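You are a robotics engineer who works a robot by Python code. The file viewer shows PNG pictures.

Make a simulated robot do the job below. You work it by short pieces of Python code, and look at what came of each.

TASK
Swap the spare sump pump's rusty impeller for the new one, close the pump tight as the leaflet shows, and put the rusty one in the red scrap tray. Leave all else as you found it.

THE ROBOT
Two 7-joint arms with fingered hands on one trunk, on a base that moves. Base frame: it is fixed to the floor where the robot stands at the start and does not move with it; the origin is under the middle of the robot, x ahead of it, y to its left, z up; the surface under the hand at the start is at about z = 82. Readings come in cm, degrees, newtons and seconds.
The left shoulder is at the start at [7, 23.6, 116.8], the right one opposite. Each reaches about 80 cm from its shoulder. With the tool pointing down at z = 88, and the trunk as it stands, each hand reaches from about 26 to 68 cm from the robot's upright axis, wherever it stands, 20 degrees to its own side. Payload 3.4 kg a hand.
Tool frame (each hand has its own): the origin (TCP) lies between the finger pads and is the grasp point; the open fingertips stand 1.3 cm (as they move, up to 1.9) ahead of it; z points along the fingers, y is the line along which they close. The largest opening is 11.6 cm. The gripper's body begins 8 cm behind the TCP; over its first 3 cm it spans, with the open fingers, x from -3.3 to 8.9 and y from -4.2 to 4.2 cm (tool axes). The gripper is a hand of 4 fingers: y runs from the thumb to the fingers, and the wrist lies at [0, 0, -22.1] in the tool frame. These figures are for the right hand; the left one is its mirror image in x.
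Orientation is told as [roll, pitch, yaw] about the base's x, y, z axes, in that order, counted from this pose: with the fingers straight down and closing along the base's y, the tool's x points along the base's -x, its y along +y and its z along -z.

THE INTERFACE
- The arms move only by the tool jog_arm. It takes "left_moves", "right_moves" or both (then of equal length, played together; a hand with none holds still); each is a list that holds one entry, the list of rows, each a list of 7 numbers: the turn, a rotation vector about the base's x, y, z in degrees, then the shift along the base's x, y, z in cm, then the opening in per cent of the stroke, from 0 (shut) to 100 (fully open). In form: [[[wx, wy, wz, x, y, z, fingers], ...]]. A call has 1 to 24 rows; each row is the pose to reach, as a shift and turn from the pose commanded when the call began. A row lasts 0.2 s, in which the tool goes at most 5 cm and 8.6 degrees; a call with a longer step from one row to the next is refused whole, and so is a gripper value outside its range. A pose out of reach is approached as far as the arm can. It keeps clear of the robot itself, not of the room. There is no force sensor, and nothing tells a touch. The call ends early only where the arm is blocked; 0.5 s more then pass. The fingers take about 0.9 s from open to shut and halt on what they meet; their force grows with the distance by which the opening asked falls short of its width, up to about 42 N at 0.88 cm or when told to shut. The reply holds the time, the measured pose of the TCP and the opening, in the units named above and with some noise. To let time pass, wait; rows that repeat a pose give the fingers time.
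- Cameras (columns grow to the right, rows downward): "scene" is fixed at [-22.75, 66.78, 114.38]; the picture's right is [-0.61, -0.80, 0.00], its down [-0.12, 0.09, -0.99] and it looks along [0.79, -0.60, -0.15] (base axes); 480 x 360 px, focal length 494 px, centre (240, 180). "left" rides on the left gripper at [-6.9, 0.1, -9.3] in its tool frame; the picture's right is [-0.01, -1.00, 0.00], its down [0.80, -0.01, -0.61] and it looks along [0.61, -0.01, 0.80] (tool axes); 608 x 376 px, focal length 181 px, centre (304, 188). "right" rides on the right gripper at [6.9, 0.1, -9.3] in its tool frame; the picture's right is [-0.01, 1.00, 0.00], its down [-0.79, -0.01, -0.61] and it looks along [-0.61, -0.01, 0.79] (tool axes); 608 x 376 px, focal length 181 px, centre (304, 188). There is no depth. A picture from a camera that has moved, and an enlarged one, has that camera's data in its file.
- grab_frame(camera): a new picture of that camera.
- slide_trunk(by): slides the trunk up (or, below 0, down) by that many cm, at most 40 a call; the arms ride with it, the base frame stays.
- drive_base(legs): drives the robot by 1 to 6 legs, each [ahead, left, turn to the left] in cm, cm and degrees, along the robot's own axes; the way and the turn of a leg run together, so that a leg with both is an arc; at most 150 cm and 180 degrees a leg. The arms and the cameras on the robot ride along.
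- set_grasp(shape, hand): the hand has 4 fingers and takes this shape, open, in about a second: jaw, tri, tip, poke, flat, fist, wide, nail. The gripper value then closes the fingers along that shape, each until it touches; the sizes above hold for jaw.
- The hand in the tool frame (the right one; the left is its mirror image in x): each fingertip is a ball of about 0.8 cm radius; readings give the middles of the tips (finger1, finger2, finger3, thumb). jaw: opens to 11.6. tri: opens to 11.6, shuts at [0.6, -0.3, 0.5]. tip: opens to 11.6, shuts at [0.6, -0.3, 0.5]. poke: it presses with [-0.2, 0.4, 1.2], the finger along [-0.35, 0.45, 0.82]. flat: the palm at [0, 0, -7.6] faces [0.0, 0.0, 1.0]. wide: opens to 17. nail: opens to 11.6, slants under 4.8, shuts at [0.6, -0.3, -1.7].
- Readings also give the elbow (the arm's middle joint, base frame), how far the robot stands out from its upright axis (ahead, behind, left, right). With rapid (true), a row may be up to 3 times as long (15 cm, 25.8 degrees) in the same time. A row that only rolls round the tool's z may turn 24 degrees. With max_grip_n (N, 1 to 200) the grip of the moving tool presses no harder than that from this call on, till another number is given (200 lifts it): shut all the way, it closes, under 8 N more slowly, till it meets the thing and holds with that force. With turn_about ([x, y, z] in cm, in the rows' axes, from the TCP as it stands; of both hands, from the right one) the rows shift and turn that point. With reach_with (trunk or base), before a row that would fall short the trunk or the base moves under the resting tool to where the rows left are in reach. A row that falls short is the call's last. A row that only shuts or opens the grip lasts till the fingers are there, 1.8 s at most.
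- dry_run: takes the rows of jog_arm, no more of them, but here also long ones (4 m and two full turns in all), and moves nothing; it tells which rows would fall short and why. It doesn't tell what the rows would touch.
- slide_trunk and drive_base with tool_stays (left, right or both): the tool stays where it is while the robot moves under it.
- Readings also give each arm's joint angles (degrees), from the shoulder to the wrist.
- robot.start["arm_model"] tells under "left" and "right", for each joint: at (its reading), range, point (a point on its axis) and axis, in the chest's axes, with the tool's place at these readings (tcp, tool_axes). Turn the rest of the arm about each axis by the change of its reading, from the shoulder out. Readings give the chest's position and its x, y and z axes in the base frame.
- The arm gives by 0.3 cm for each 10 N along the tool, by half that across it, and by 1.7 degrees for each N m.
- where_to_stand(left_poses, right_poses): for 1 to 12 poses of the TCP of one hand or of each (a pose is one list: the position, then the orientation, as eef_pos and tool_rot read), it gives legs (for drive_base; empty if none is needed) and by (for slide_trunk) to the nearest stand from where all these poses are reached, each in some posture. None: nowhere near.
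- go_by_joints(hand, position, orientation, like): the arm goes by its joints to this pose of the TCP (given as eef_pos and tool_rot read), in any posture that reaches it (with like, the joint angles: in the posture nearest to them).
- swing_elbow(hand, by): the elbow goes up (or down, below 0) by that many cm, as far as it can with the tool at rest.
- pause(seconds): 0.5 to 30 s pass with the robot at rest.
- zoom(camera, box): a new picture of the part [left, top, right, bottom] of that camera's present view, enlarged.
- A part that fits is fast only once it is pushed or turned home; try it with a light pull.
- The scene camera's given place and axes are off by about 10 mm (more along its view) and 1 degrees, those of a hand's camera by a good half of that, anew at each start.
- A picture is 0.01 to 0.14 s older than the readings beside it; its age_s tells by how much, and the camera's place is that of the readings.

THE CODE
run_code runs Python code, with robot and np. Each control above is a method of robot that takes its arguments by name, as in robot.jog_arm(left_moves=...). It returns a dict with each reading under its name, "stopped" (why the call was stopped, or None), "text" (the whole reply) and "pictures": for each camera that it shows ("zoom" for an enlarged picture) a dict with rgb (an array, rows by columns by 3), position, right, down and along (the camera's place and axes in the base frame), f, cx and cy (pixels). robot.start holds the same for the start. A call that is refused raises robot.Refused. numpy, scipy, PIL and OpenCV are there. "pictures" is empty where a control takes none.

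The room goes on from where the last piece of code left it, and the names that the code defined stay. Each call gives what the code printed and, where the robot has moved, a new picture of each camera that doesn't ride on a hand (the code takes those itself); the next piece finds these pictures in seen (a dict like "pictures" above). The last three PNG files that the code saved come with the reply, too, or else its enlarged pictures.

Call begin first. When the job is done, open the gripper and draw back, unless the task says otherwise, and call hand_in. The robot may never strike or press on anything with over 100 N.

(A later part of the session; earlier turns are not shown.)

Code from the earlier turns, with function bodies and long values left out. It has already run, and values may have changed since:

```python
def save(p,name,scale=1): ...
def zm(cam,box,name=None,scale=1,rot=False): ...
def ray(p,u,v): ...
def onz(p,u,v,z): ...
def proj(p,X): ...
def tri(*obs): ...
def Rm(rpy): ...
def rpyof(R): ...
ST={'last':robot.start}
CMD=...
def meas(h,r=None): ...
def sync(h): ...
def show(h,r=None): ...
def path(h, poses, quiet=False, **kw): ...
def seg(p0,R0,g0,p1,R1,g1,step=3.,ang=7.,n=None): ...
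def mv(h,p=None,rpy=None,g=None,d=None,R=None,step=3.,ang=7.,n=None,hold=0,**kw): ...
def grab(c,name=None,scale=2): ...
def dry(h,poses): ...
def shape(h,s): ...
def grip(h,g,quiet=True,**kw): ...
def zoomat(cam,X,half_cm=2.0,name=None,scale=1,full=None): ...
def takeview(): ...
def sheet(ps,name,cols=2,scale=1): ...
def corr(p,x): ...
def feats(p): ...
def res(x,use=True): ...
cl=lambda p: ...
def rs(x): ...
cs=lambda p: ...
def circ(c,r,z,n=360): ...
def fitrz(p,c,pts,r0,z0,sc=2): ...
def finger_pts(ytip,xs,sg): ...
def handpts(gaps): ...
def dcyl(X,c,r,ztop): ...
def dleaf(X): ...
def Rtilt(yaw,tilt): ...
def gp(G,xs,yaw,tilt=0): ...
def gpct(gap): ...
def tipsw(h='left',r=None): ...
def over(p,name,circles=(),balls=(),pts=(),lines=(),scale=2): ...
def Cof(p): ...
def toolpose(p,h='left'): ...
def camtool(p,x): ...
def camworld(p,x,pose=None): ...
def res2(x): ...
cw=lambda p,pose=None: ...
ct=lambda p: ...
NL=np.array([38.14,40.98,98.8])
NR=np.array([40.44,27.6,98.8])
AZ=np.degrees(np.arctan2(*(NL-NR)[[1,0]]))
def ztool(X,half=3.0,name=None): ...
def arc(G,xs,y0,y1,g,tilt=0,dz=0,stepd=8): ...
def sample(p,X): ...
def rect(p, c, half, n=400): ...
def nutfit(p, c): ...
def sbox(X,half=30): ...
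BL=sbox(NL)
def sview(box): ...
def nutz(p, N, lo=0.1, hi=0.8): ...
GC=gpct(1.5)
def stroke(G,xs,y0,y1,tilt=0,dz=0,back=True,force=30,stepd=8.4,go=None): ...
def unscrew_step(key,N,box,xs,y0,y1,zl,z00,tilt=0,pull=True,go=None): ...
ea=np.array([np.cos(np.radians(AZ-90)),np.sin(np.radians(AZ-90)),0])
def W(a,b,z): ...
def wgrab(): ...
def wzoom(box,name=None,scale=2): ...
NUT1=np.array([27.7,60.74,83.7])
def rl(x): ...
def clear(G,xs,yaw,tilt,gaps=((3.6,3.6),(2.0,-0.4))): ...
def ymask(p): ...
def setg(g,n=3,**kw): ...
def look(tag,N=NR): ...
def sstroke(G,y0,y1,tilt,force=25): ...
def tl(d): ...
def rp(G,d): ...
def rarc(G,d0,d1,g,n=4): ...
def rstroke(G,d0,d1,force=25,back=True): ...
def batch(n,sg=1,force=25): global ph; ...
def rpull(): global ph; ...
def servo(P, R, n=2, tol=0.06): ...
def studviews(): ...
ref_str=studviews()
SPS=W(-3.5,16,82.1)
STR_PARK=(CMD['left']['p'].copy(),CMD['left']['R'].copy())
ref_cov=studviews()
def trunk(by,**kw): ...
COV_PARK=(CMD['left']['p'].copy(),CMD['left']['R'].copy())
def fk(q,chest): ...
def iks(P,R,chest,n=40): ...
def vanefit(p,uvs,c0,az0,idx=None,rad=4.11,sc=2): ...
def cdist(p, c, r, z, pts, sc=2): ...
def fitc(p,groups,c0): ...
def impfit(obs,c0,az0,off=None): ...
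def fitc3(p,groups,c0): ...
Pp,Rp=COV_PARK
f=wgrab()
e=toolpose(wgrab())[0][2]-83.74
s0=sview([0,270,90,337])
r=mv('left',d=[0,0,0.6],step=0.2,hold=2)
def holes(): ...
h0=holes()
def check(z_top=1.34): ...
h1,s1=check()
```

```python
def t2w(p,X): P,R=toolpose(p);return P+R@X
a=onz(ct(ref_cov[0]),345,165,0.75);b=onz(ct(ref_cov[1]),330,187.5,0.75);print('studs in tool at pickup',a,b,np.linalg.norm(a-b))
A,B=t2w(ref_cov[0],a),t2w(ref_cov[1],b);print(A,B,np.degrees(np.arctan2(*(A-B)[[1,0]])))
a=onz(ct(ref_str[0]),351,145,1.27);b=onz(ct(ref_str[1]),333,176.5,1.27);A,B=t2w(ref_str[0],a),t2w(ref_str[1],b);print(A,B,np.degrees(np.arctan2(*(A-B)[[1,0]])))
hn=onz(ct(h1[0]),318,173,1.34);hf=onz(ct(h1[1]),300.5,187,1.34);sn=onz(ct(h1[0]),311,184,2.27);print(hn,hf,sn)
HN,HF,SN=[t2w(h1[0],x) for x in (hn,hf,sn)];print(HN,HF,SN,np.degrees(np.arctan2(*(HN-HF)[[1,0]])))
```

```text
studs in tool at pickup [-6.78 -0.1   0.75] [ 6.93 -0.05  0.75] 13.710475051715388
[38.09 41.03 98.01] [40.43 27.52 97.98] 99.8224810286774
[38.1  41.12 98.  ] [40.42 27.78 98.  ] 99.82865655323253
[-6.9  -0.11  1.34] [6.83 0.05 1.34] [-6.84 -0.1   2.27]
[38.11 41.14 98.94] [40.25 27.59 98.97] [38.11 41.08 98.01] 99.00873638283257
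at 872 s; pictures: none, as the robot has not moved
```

```python
mv('left',d=[0.095,-0.04,-0.35],rpy=[0,0,AZ+0.8],hold=2)
h1,s1=check()
```

```text
left t 872.8 pos [39.27, 34.26, 100.0] rot [0.1, 0.1, 100.5] gap 3.27 q [104.4, 80.9, -116.6, 119.3, -94.2, 78.1, 48.8] stop None
at 873 s; pictures: scene, b.png, a.png
```

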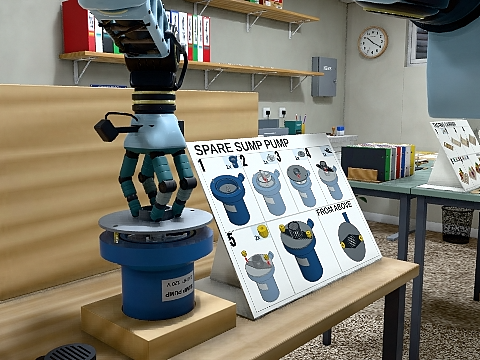

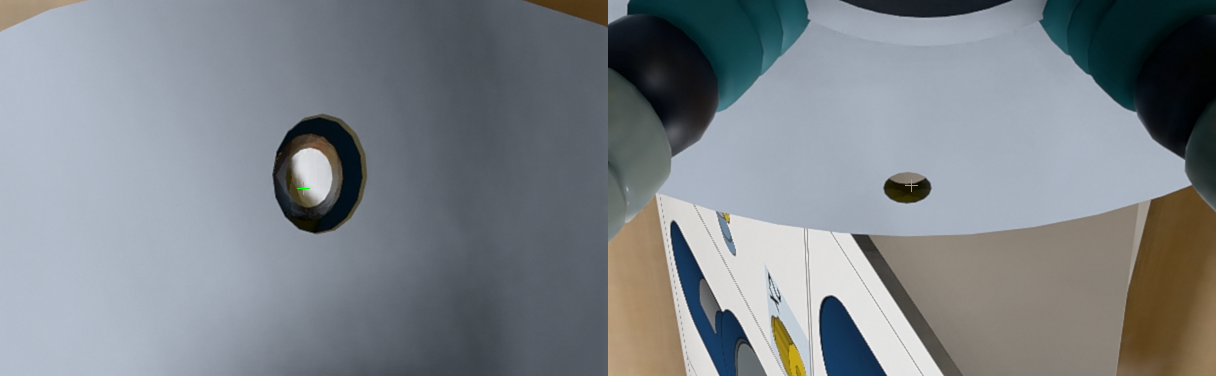

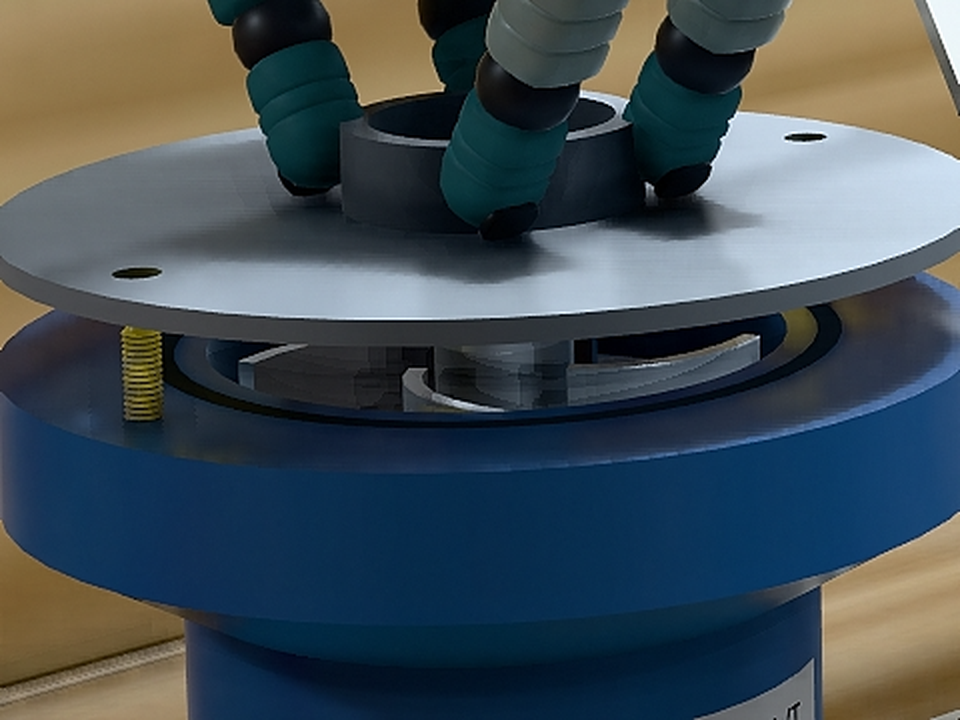

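```python
print(proj(s1,[*NL[:2],98.65])*2,proj(s1,[*NR[:2],98.65])*2)
mv('left',d=ea*-0.04+[0,0,-0.1],hold=1,quiet=True)
r=mv('left',d=[0,0,-0.65],step=0.1,hold=2);print(CMD['left']['p'],r['left_fingertips'])
h1,s1=check()
```

```text
[135.26 281.4 ] [806.27 143.82]
left t 876.4 pos [39.2, 34.25, 99.32] rot [0.1, 0.1, 100.5] gap 3.27 q [103.4, 80.8, -117.0, 119.1, -94.9, 77.0, 48.9] stop None
[39.4  34.46 99.15] [[-1.93, 2.24, 0.28], [1.87, 2.17, 0.3], [1.9, -2.06, 0.38], [-1.97, -2.17, 0.34]]
at 876 s; pictures: scene, b.png, a.png
```

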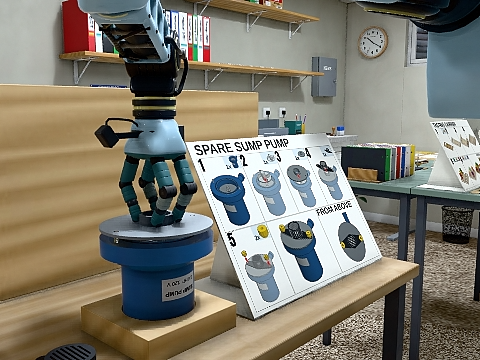

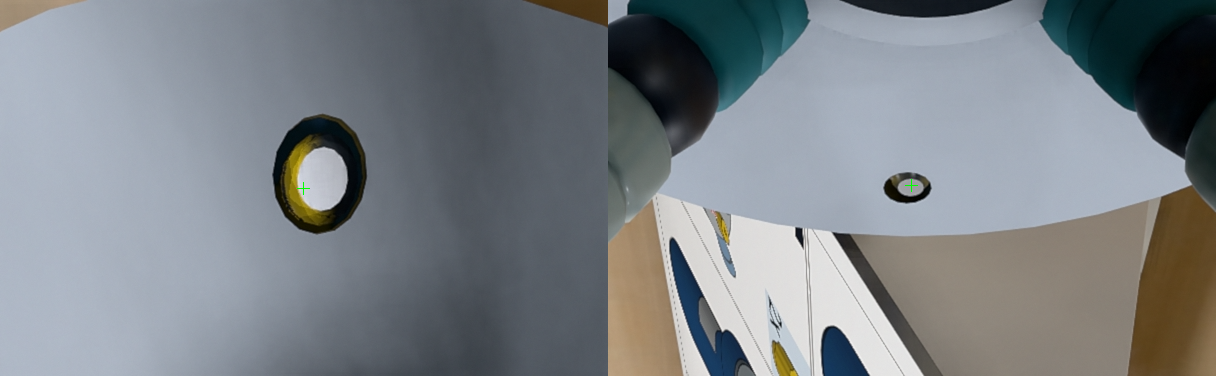

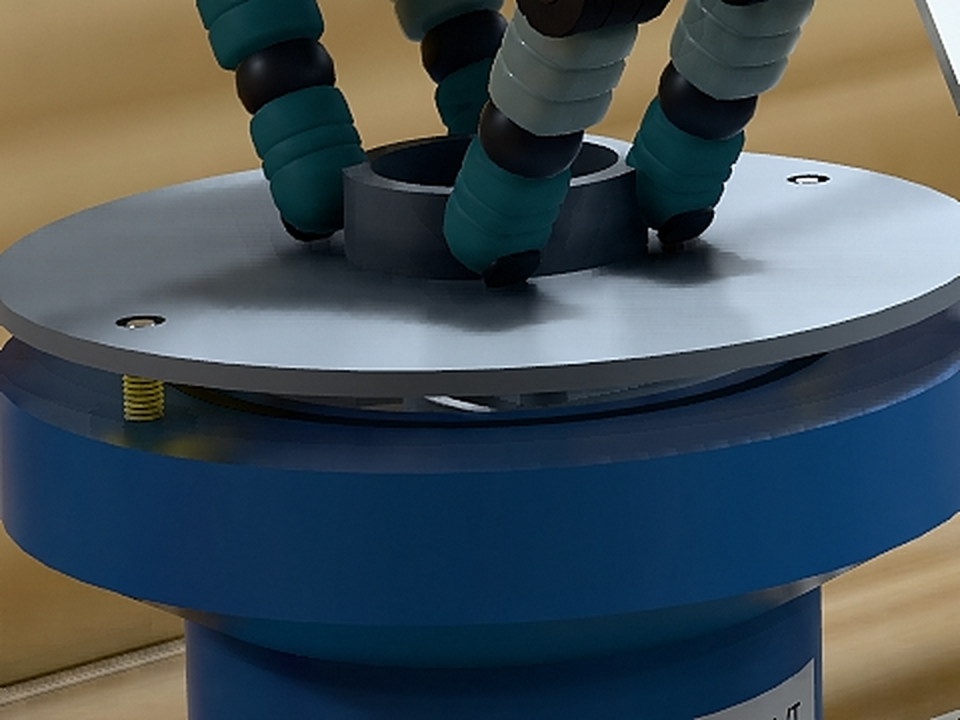

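```python
r=mv('left',d=[0,0,-1.05],step=0.15,hold=2);print(CMD['left']['p'],r['left_fingertips'])
setg(gpct(5.8),5);robot.pause(seconds=0.8)
mv('left',d=[0,0,2],step=0.6,quiet=True);mv('left',d=[0,0,7],step=2.5,g=gpct(6.3))
sn2=sview([90,190,220,285]);save(sn2,'a.png',2)
```

```text
left t 878.9 pos [39.15, 34.38, 98.18] rot [0.0, 0.1, 100.5] gap 3.27 q [102.0, 80.2, -117.6, 118.6, -96.0, 75.2, 49.1] stop None
[39.4  34.46 98.1 ] [[-1.93, 2.24, 0.28], [1.87, 2.17, 0.3], [1.9, -2.06, 0.38], [-1.97, -2.17, 0.34]]
left t 884.4 pos [39.23, 34.2, 107.04] rot [0.1, 0.1, 100.5] gap 6.27 q [109.1, 82.5, -107.9, 120.6, -87.5, 89.6, 48.2] stop None
at 884 s; pictures: scene, a.png
```

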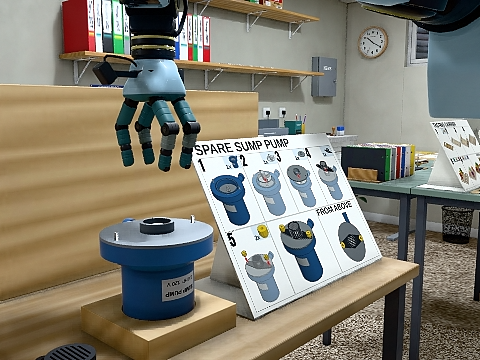

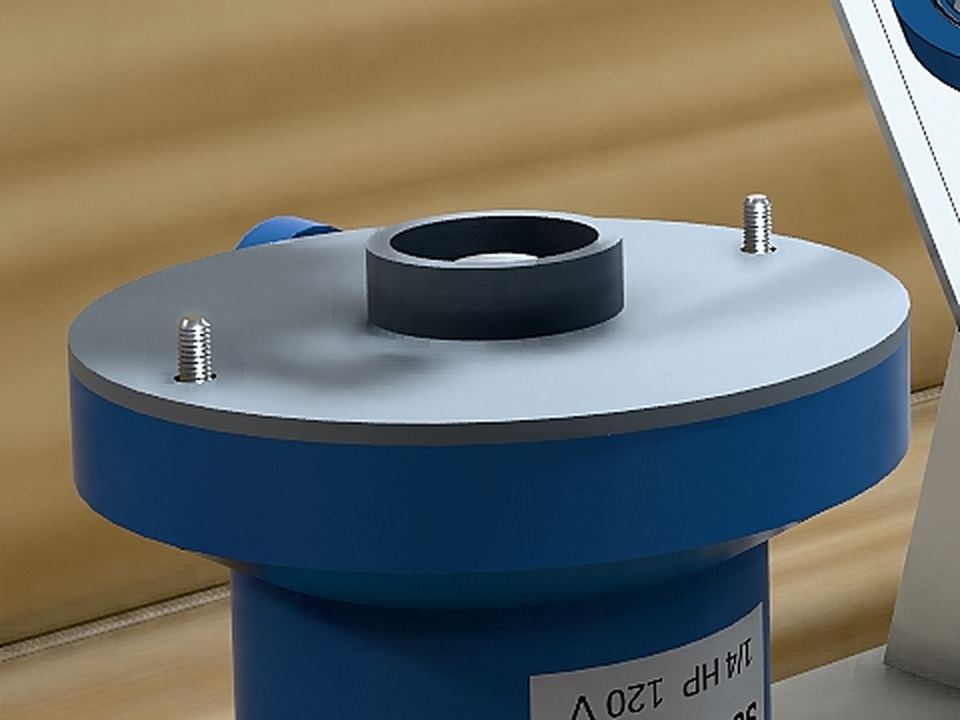

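```python
Pp,Rp=STR_PARK
mv('left',[Pp[0]+3,Pp[1],106],[0,0,AZ],quiet=True)
mv('left',[Pp[0],Pp[1],104],R=Rp);print(ST['last']['left_elbow'],ST['last']['chest position'])
print(dry('left',[(Pp+[0,0,10],Rp),(Pp,Rp)])['text'])
```

```text
left t 889.2 pos [32.91, 49.42, 104.03] rot [0.0, 0.2, 10.0] gap 6.27 q [102.4, 106.0, -103.1, 113.8, -93.6, 90.5, -71.9] stop None
[2.5, 50.53, 126.48] [0.18, 0.09, 127.95]
every row is in reach
left fingertips at the last pose, as now bent (base frame): [[34.2, 53.5, 83.8], [30.4, 52.9, 83.9], [31.7, 45.2, 83.8], [35.4, 45.7, 83.8]]
at 889 s; pictures: scene
```

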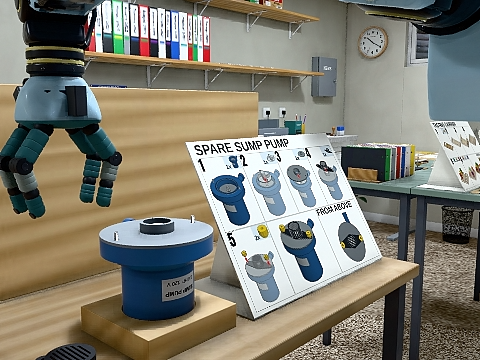

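```python
trunk(-9)
mv('left',[Pp[0],Pp[1],88],R=Rp,step=2,hold=1);print(ST['last']['left_elbow'])
f=wgrab();C_=np.array([33.03,49.45]);over(cw(f),'a.png',[(C_,2.9,85.3)],tipsw(),[np.r_[C_,82.35]+ea*6.8,np.r_[C_,82.35]-ea*6.8])
```

```text
left t 890.9 pos [33.02, 49.25, 95.15] rot [-0.1, 0.1, 10.0] gap 6.27 q [107.9, 106.5, -107.9, 113.8, -94.9, 91.5, -72.0] stop None
[33.12 49.51 95.  ] [0.22, 0.06, 119.4] [39.79, -10.24, 132.16]
left t 892.3 pos [32.93, 49.39, 88.04] rot [-0.1, 0.3, 10.0] gap 6.27 q [101.1, 104.0, -115.4, 111.2, -98.0, 77.7, -71.4] stop None
[3.22, 50.66, 117.42]
at 892 s; pictures: scene, a.png
```

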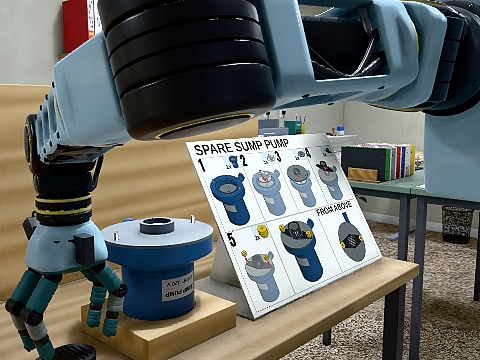

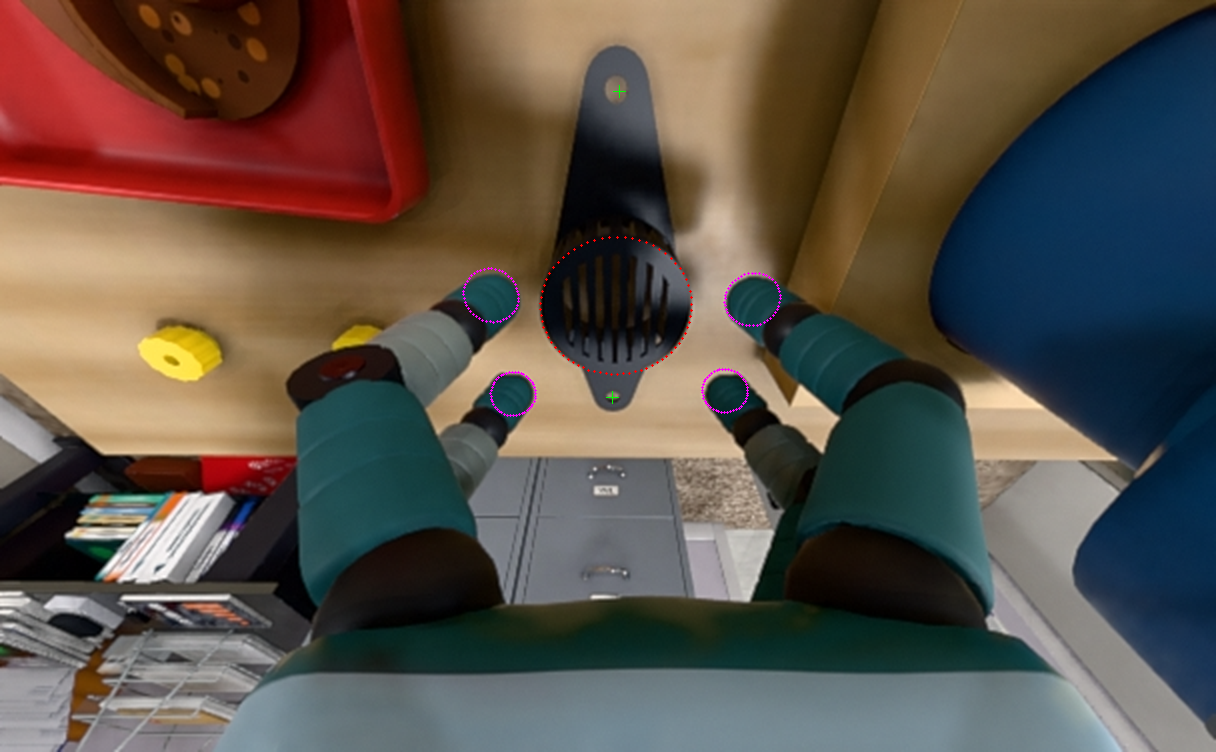

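```python
servo(np.array([33.05,49.5,84.2]),Rp)
r=setg(gpct(3.3),6,max_grip_n=25);robot.pause(seconds=0.8);r=setg(gpct(3.3),1);show('left');print(r['left_fingertips'])
def holes(zt=1.9): return [ztool([-6.8,0,zt],1.3),ztool([6.8,0,zt],1.3)]
ha=holes()
mv('left',d=[0,0,2],step=0.4,quiet=True);mv('left',d=[0,0,8],step=2,quiet=True);hb=holes();trunk(9)
mv('left',SPS+[0,0,22.5],[0,0,AZ],step=2,ang=6,quiet=True)
mv('left',W(0,0,104),step=2,hold=1);hc=holes();print(ST['last']['left_fingertips'])
sheet([over(ct(x),None,pts=[[-6.8,0,1.9],[6.8,0,1.9]],scale=1) for x in ha+hb+hc],'b.png')
```

```text
at [33.   49.43 84.14] err [-0.05 -0.07 -0.06] [-0.05  0.3   9.98]
left t 897.2 pos [33.0, 49.47, 84.15] rot [-0.1, 0.2, 10.0] gap 4.18 q [97.4, 100.7, -119.6, 107.8, -98.6, 69.5, -71.0] stop None
[[-1.85, 2.82, 0.4], [1.87, 2.84, 0.4], [1.9, -2.7, 0.4], [-1.91, -2.74, 0.35]]
left t 902.2 pos [33.08, 49.43, 103.28] rot [-0.1, 0.2, 10.0] gap 4.13 q [106.6, 106.1, -108.3, 113.4, -95.2, 89.7, -72.0] stop None
[ 33.22  49.67 103.2 ] [0.21, 0.07, 128.11] [39.83, -10.15, 141.03]
left t 911.0 pos [38.96, 33.99, 103.96] rot [0.2, 0.1, 99.7] gap 4.19 q [99.2, 82.8, -103.9, 120.9, -91.3, 85.3, 47.6] stop None
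[[-1.92, 2.67, 0.37], [1.92, 2.7, 0.39], [1.9, -2.7, 0.4], [-1.92, -2.76, 0.3]]
at 911 s; pictures: scene, b.png
```

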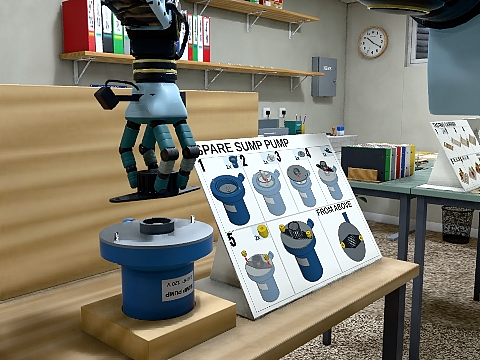

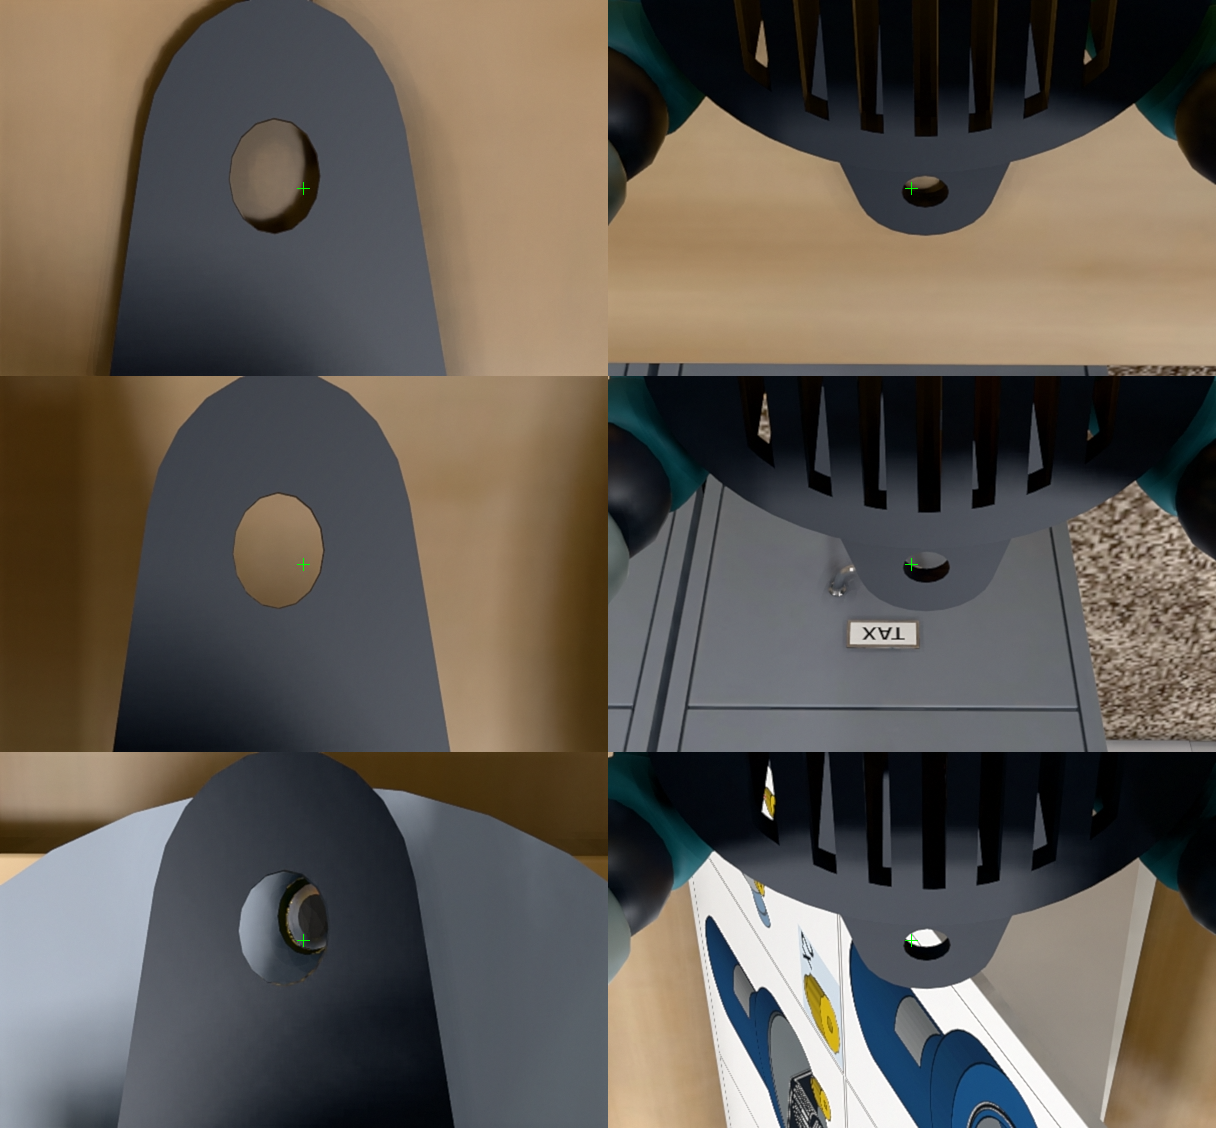

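```python
hn=onz(ct(hc[0]),284,176,1.85);hf=onz(ct(hc[1]),319,192.5,1.85);print(hn,hf,np.linalg.norm(hn-hf))
hf=onz(ct(hc[1]),319,192.5,1.85-(np.linalg.norm(hn-hf)-13.6)*0.85);print(hf)
R=Rm([0,0,AZ]);d=R@(hn-hf);ang=np.degrees(np.arctan2(d[1],d[0]));YS2=AZ+(99.82-ang);print(YS2)
R=Rm([0,0,YS2]);P=np.array([38.11,41.08,0])-R@hn;P[2]=100.45
servo(P,R)
h1,s1=check(1.9)
```

```text
[-6.88  0.17  1.85] [ 6.85 -0.24  1.85] 13.735012153823103
[ 6.71 -0.24  1.74]
98.09696974013703
at [ 39.24  34.27 100.42] err [-0.01 -0.02 -0.03] [ 0.18 -0.06 98.01]
at 915 s; pictures: scene, b.png, a.png
```

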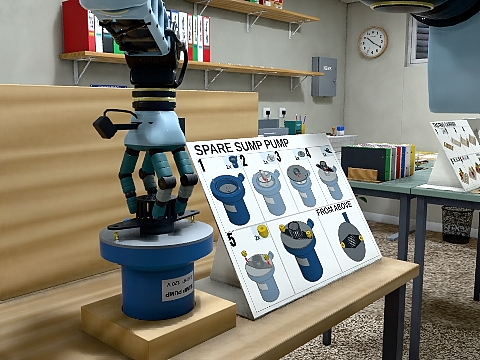

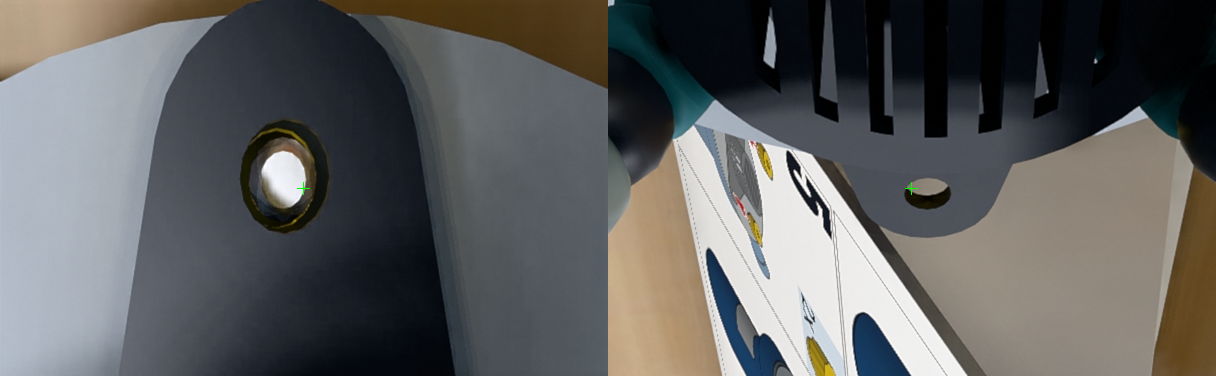

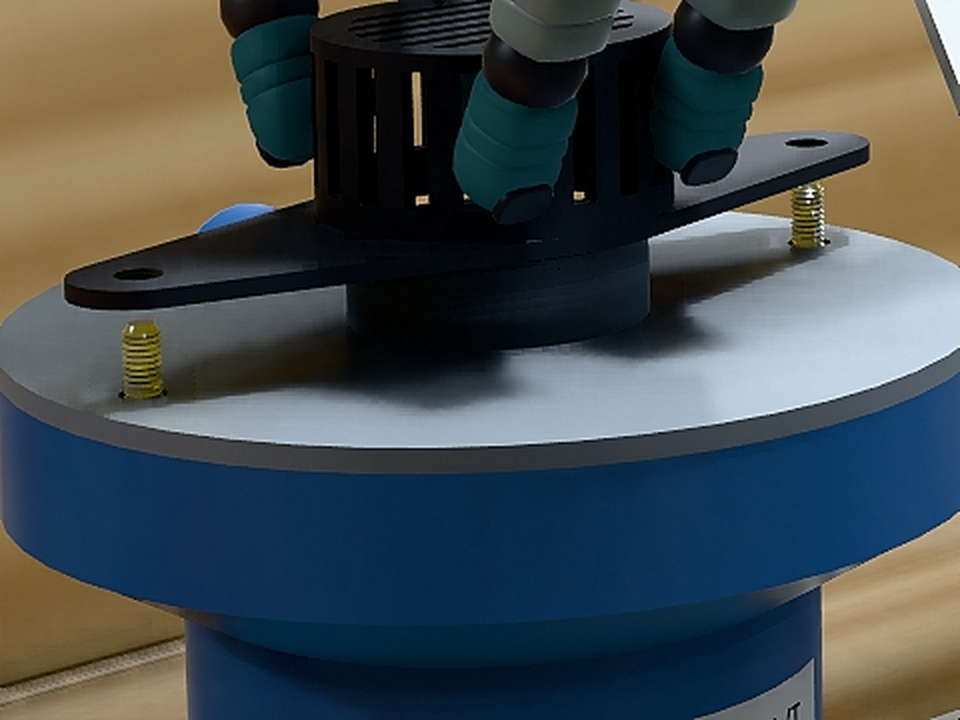

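```python
r=mv('left',d=[0,0,-0.8],step=0.1,hold=2);print(CMD['left']['p'])
hh=holes();sA=sview([100,195,210,277])
d_=r['left_eef_pos'][2]-CMD['left']['p'][2];print(d_)
if d_<0.3:
    r=mv('left',d=[0,0,-0.75],step=0.12,hold=2);print(CMD['left']['p'])
h1,s1=check(1.9)
```

```text
left t 917.6 pos [39.27, 34.26, 99.7] rot [0.2, -0.1, 98.0] gap 4.2 q [93.5, 81.0, -106.8, 118.7, -96.0, 78.1, 46.2] stop None
[39.4  34.48 99.49]
0.20588697881305507
left t 921.1 pos [39.18, 34.23, 98.99] rot [0.1, 0.0, 98.0] gap 4.2 q [92.5, 80.7, -107.2, 118.3, -96.8, 76.8, 46.3] stop None
[39.4  34.48 98.74]
at 921 s; pictures: scene, b.png, a.png
```

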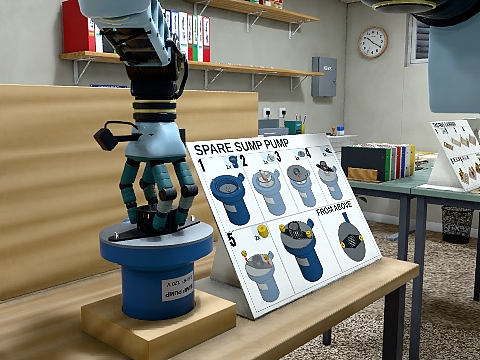

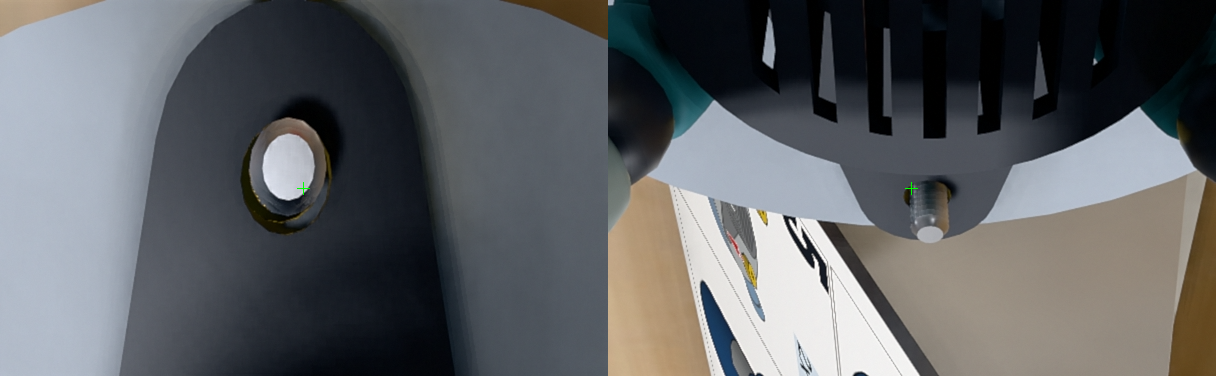

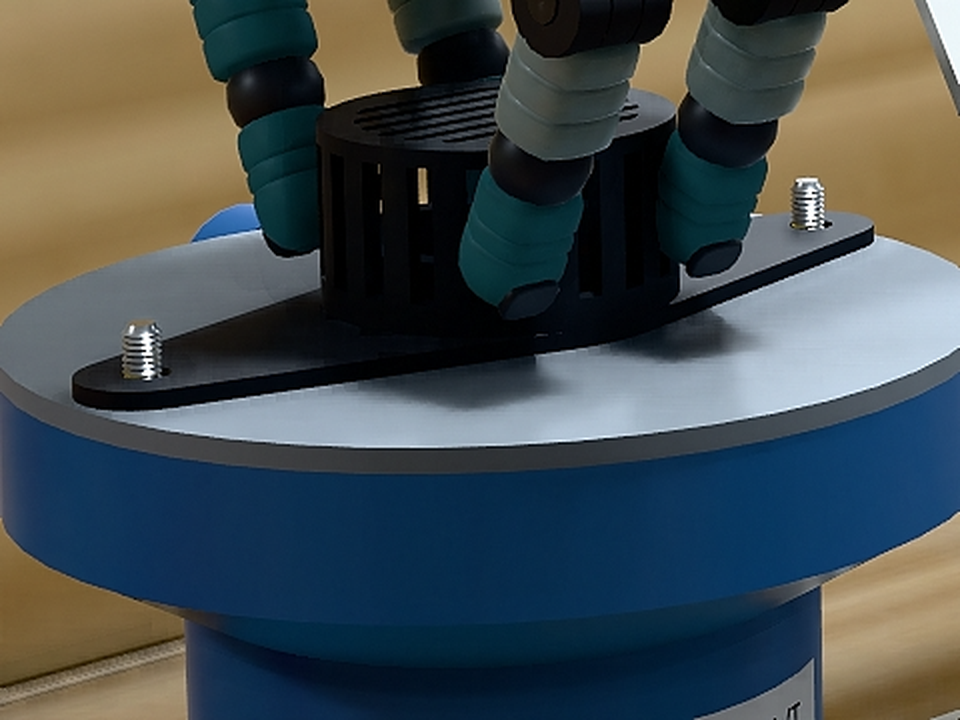

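```python
mv('left',d=[0,0,0.12],quiet=True)
setg(gpct(6.5),5);robot.pause(seconds=0.8)
mv('left',d=[0,0,3],step=0.8,quiet=True);mv('left',d=[0,0,5],step=2.5,quiet=True)
save(sview([90,190,220,285]),'b.png',2)
GO=gpct(3.7)
P,R=gp(NUT1+[0,0,21],1.9,AZ);mv('left',P,R=R,g=GO);print(ST['last']['left_elbow'])
trunk(-9)
P,R=gp(NUT1+[0,0,2.5],1.9,AZ);print(dry('left',[(P,R),(P-[0,0,3],R)])['text'])
```

```text
left t 930.8 pos [27.23, 62.35, 105.31] rot [-0.1, 0.2, 99.9] gap 3.64 q [101.0, 113.1, -98.8, 94.3, -94.0, 91.5, -8.6] stop None
[-0.83, 50.11, 127.14]
left t 932.6 pos [27.26, 62.34, 96.33] rot [-0.1, 0.1, 99.9] gap 3.6 q [101.7, 113.1, -99.2, 94.5, -94.4, 91.7, -8.5] stop None
[27.38 62.61 96.2 ] [0.12, 0.23, 119.91] [39.75, -10.27, 132.17]
every row is in reach
left fingertips at the last pose, as now bent (base frame): [[24.4, 63.8, 83.3], [24.9, 60.0, 83.4], [30.1, 60.9, 83.3], [29.5, 64.7, 83.3]]
at 933 s; pictures: scene, b.png
```

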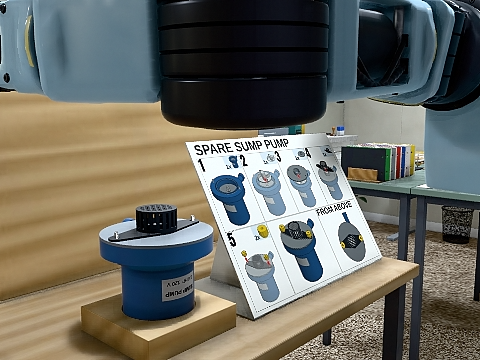

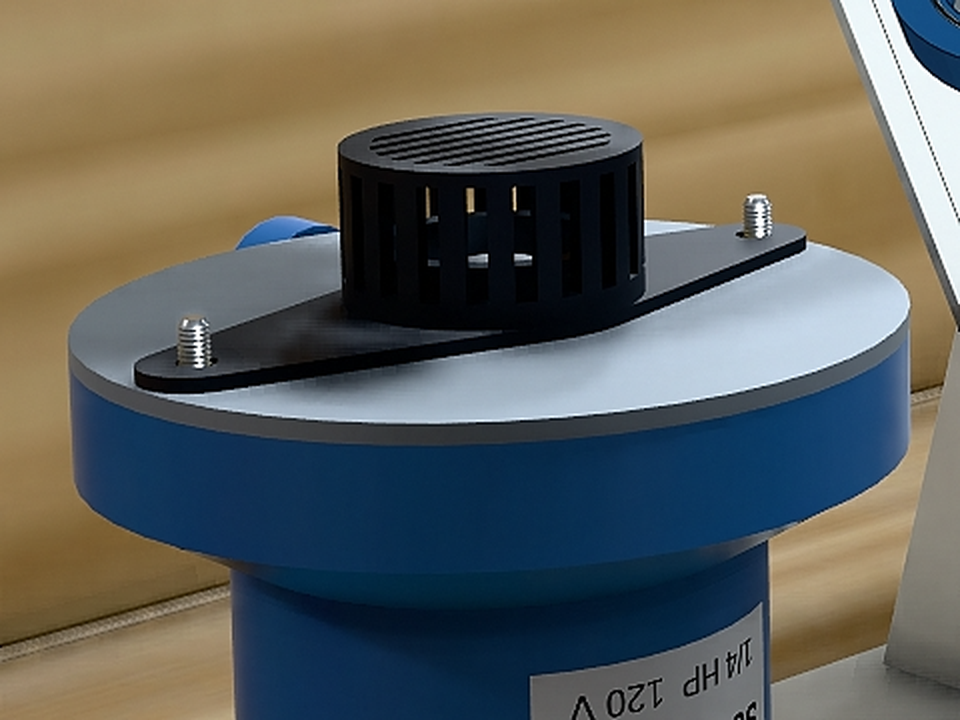

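```python
P,R=gp(NUT1+[0,0,2],1.9,AZ);mv('left',P,R=R,step=2,hold=1,quiet=True)
z=ztool([1.9,0,2.4],2.5);nf=nutfit(cw(z),[27.7,60.74,83.62]);print(nf)
P,R=gp(nf[0]+[0,0,0.3],1.9,AZ);servo(P,R)
mv('left',d=[0,0,-0.85],step=0.3,hold=2,quiet=True)
z0=ztool([1.9,0,0],2.5);nf=nutfit(cw(z0),[27.7,60.74,83.62]);Pm,Rm_=toolpose(z0);print(nf,Rm_.T@(nf[0]-Pm))
over(ct(z0),'a.png',[([1.9,0],1.27,-0.05)],pts=[[1.9,0,-0.05]],scale=1.5)
```

```text
(array([27.73, 60.68, 83.62]), np.float64(1.237), np.float64(24.6), np.float64(0.038))
at [27.33 62.47 84.41] err [-0.07 -0.08 -0.01] [-0.05  0.16 99.9 ]
(array([27.72, 60.65, 83.62]), np.float64(1.246), np.float64(24.9), np.float64(0.038)) [ 1.95 -0.04  0.08]
at 937 s; pictures: scene, a.png
```

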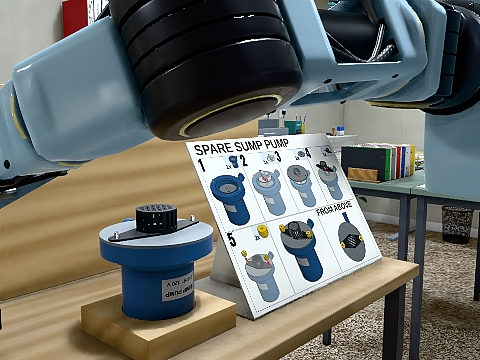

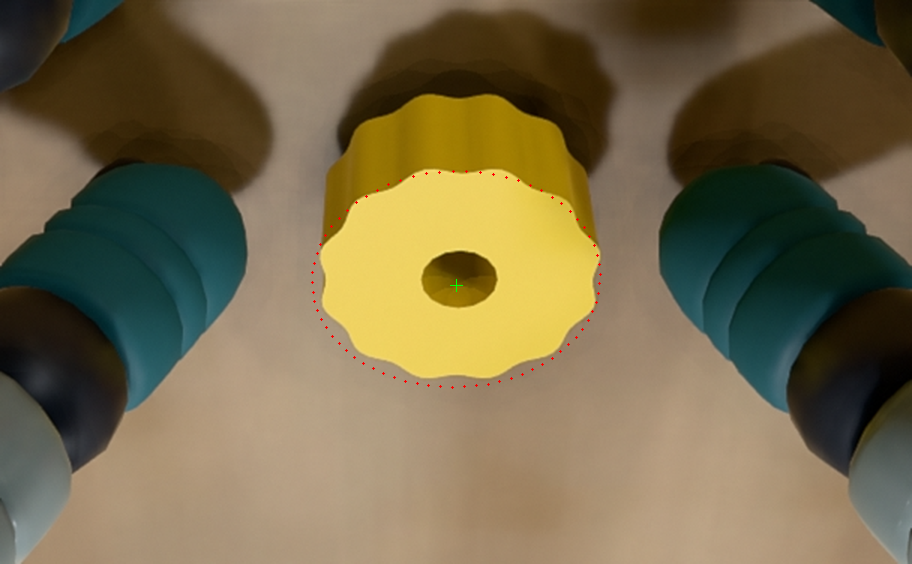

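```python
mv('left',d=[0,0,-0.12],hold=1,quiet=True)
r=setg(GC,6,max_grip_n=25);robot.pause(seconds=0.8);r=setg(GC,1);print(r['left_fingertips'])
za=ztool([1.9,0,0],2.5)
mv('left',d=[0,0,2],step=0.5,quiet=True);mv('left',d=[0,0,10],step=2.5,quiet=True);trunk(8)
P,R=gp(NL+[0,0,5],1.9,AZ+50);mv('left',P,R=R,step=2.5,quiet=True)
P,R=gp([38.11,41.06,99.5],1.9,AZ+50);servo(P,R);show('left')
zb_=ztool([1.9,0,0.7],2.5);sheet([over(ct(z),None,[([1.9,0],1.27,-0.05)],pts=[[1.9,0,-0.05]],scale=1) for z in (za,zb_)],'a.png')
s=sview(BL);save(s,'b.png',2)
```

```text
[[-1.88, 1.52, 0.38], [1.87, 1.83, 0.53], [1.9, -1.79, 0.49], [-1.92, -1.5, 0.44]]
left t 947.4 pos [27.38, 62.58, 103.45] rot [-0.1, 0.1, 100.0] gap 1.51 q [98.2, 112.6, -97.8, 93.8, -93.1, 89.7, -8.7] stop None
[ 27.5   62.81 103.36] [0.21, 0.2, 127.48] [39.9, -10.4, 140.01]
at [ 36.55  41.98 100.03] err [ 0.08 -0.04  0.03] [ -0.05   0.12 149.62]
left t 952.3 pos [36.59, 41.96, 100.04] rot [-0.1, 0.1, 149.6] gap 1.49 q [90.4, 94.6, -99.8, 117.9, -94.6, 81.6, 83.2] stop None
at 952 s; pictures: scene, a.png, b.png
```

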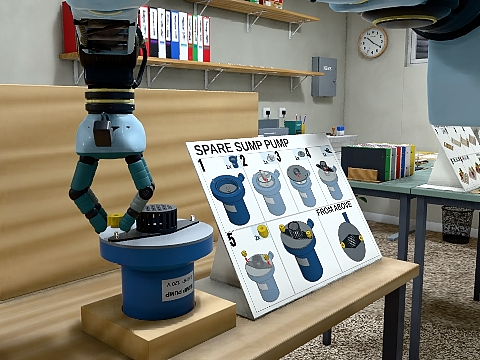

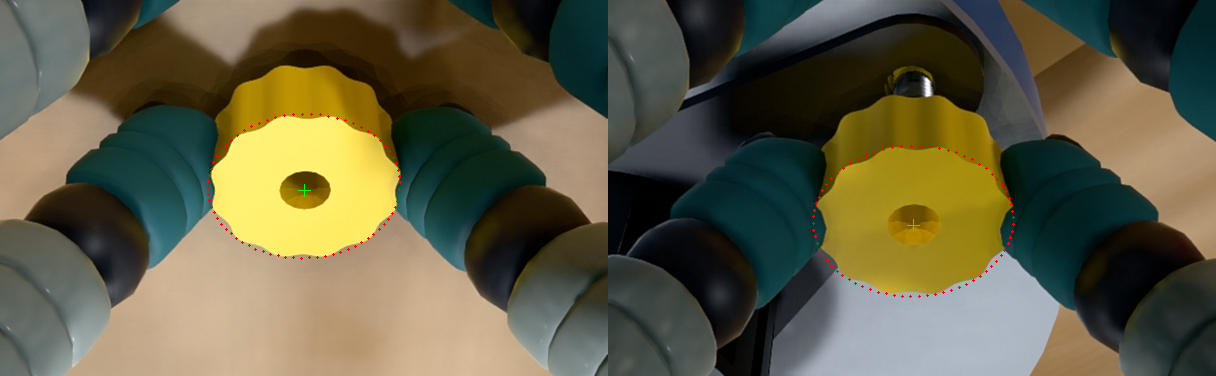

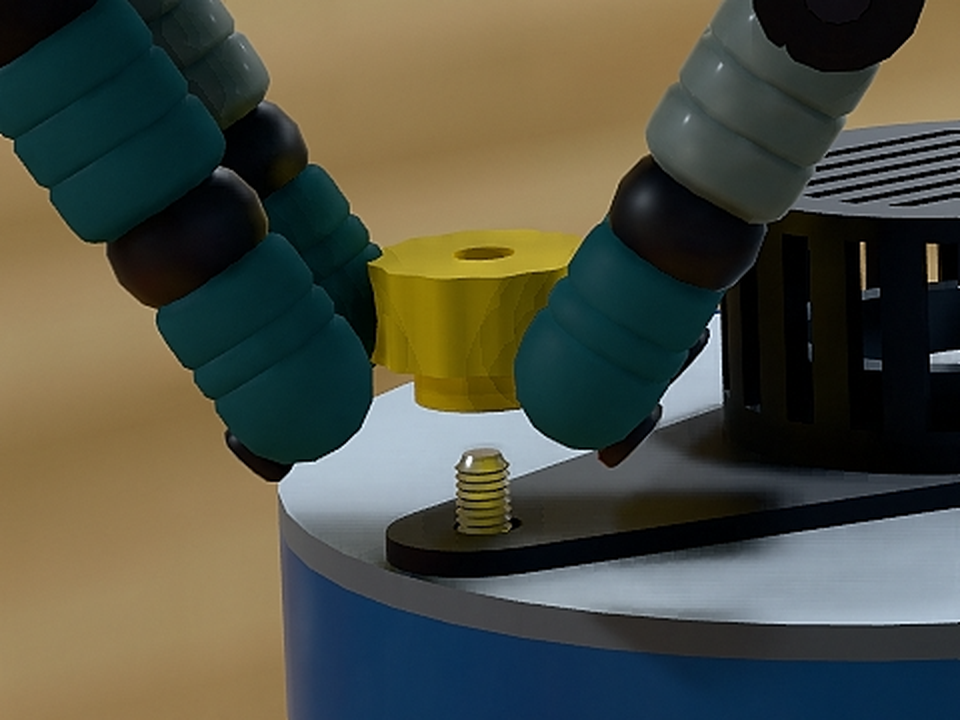

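```python
t=ct(zb_);print(nutz(s,NL,-0.3,0.4))
for zt in (-0.05,-0.15):
    hc_=onz(t,306,225,zt);sb_=onz(t,305,71.5,zt+2.2+0.72);print(hc_,sb_+[0.3,0,0])
print(onz(s,483/2,454/2,98.0),proj(s,[38.11,41.06,98.0])*2,proj(s,[38.11,41.06,100.2])*2,proj(s,[38.11,41.06,97.28])*2)
save(ztool([1.9,0,2.6],1.0),'a.png',2)
```

```text
100.217
[ 1.89 -0.01 -0.05] [ 1.76 -0.06  2.87]
[ 1.8  -0.   -0.15] [ 1.7  -0.06  2.77]
[38.06 40.93 98.  ] [470.36 454.73] [463.16 260.76] [472.7  517.79]
at 952 s; pictures: a.png
```

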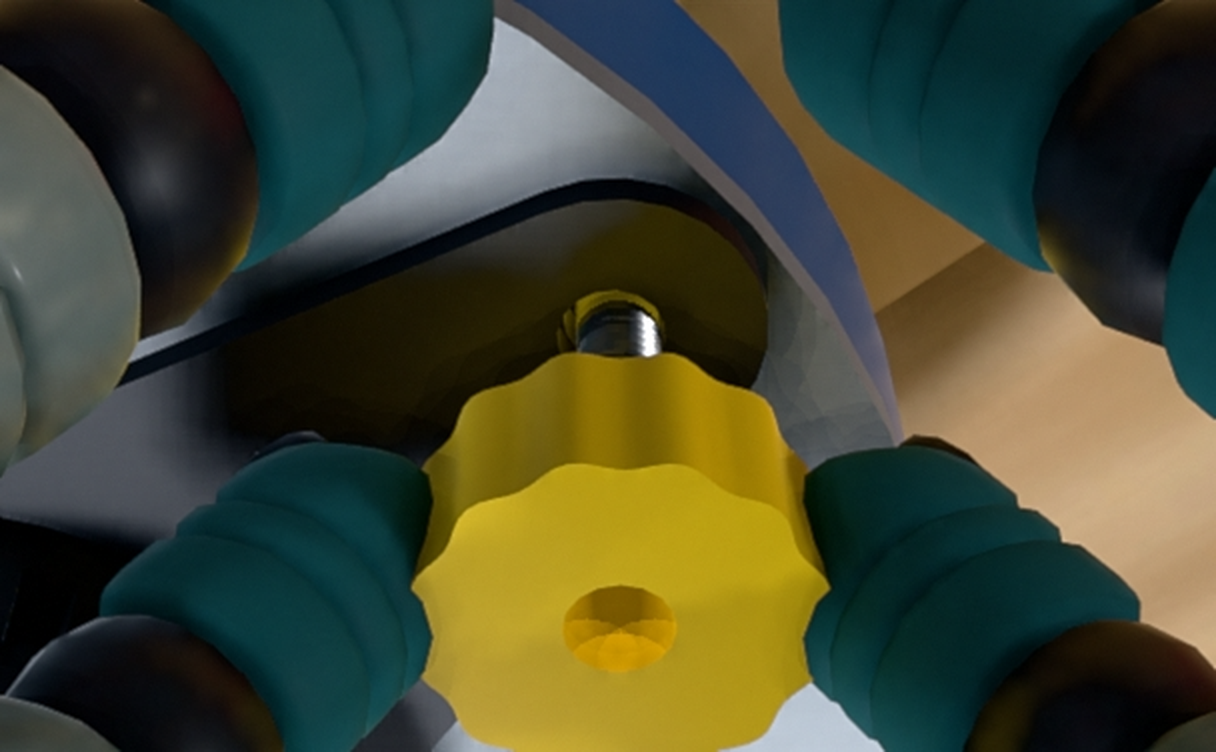

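```python
Rc=CMD['left']['R']
mv('left',d=Rc[:,0]*-0.06+np.array([0.036,0.048,-0.45]),step=0.2,hold=2,quiet=True);s0=sview(BL);print(nutz(s0,NL,-0.3,0.4))
r=mv('left',d=[0,0,-0.35],step=0.08,hold=2,quiet=True);s1=sview(BL);print(nutz(s1,NL,-0.3,0.4),r['left_eef_pos'],CMD['left']['p'])
r=mv('left',d=[0,0,-0.33],step=0.08,hold=2,quiet=True);s2=sview(BL);print(nutz(s2,NL,-0.3,0.4),r['left_eef_pos'],CMD['left']['p'])
sheet([s0,s1,s2],'a.png',2,1.3)
```

```text
99.692
99.392 [36.55, 41.96, 99.36] [36.63 42.26 99.04]
99.144 [36.44, 41.99, 99.03] [36.63 42.26 98.71]
at 956 s; pictures: scene, a.png
```

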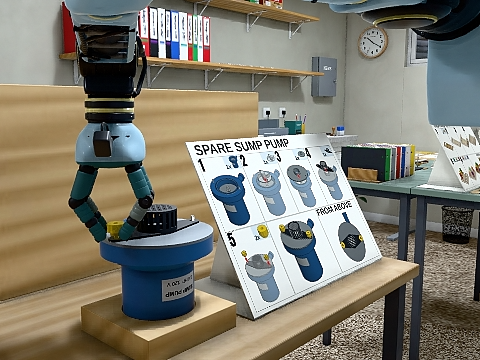

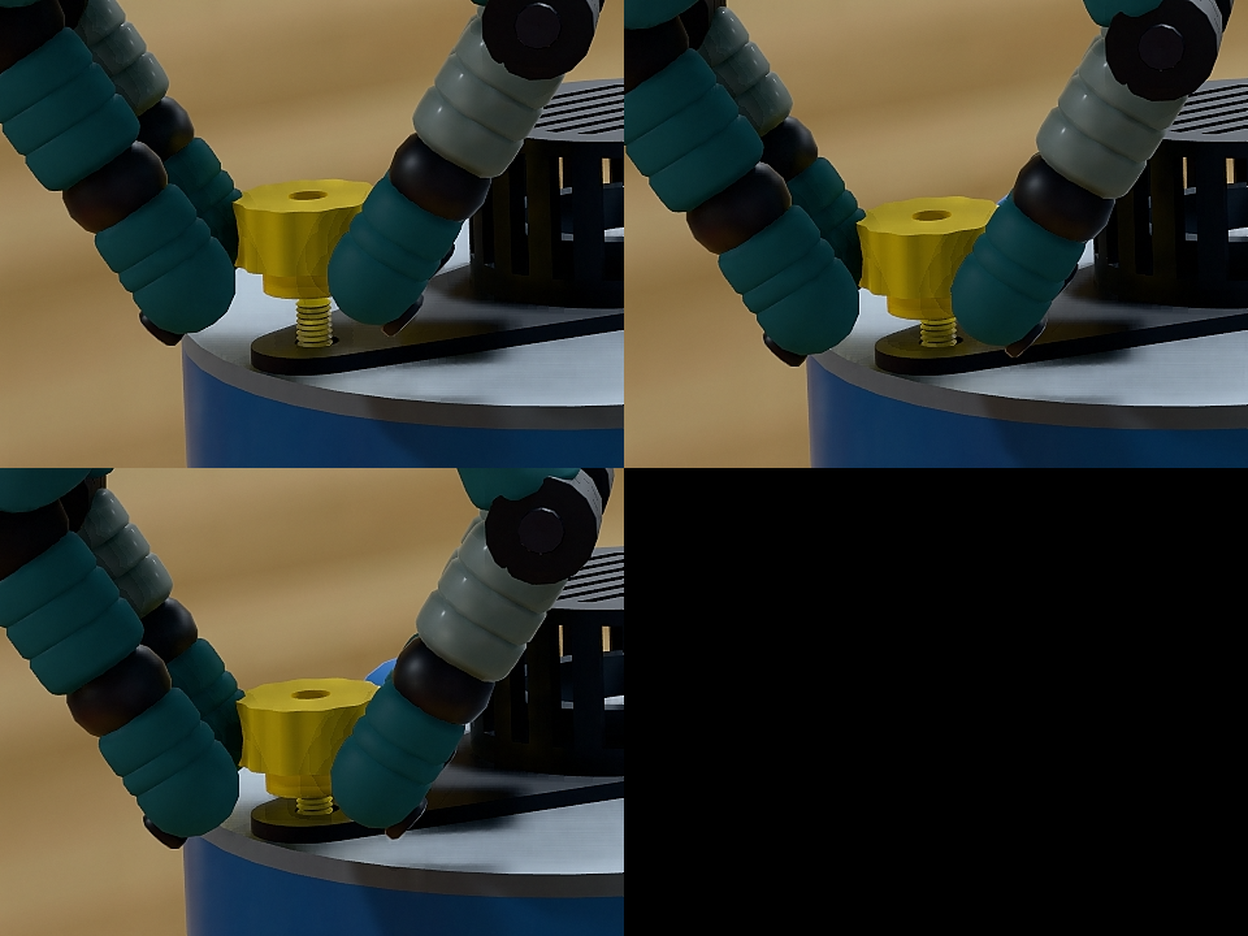

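```python
Gc=CMD['left']['p']+CMD['left']['R']@np.array([1.9,0,0.5]);print(Gc)
r=path('left',arc(Gc,1.9,AZ+50,AZ-50,GC,0,-0.08,6)+[(*gp(Gc-[0,0,0.08],1.9,AZ-50),GC)],max_grip_n=25)
s0=sview(BL);print(nutz(s0,NL));z0=ztool([1.9,0,0],2.5);print(nutfit(cw(z0),[*NL[:2],99.17]))
mv('left',d=[0,0,0.45],step=0.15,hold=2);s1=sview(BL);print(nutz(s1,NL))
sheet([s0,s1],'a.png',2,1.3);save(z0,'b.png')
```

```text
[38.27 41.3  98.21]
left t 960.4 pos [39.18, 42.43, 98.92] rot [0.2, 0.4, 49.8] gap 1.48 q [83.5, 88.6, -94.6, 110.1, -93.8, 79.8, -18.4] stop None
99.123
(array([38.12, 41.08, 99.17]), np.float64(1.229), np.float64(5.8), np.float64(0.037))
left t 961.6 pos [39.42, 42.4, 99.04] rot [0.1, 0.0, 49.9] gap 1.48 q [83.6, 88.8, -94.4, 110.7, -94.0, 80.0, -17.9] stop None
99.101
at 962 s; pictures: scene, a.png, b.png
```

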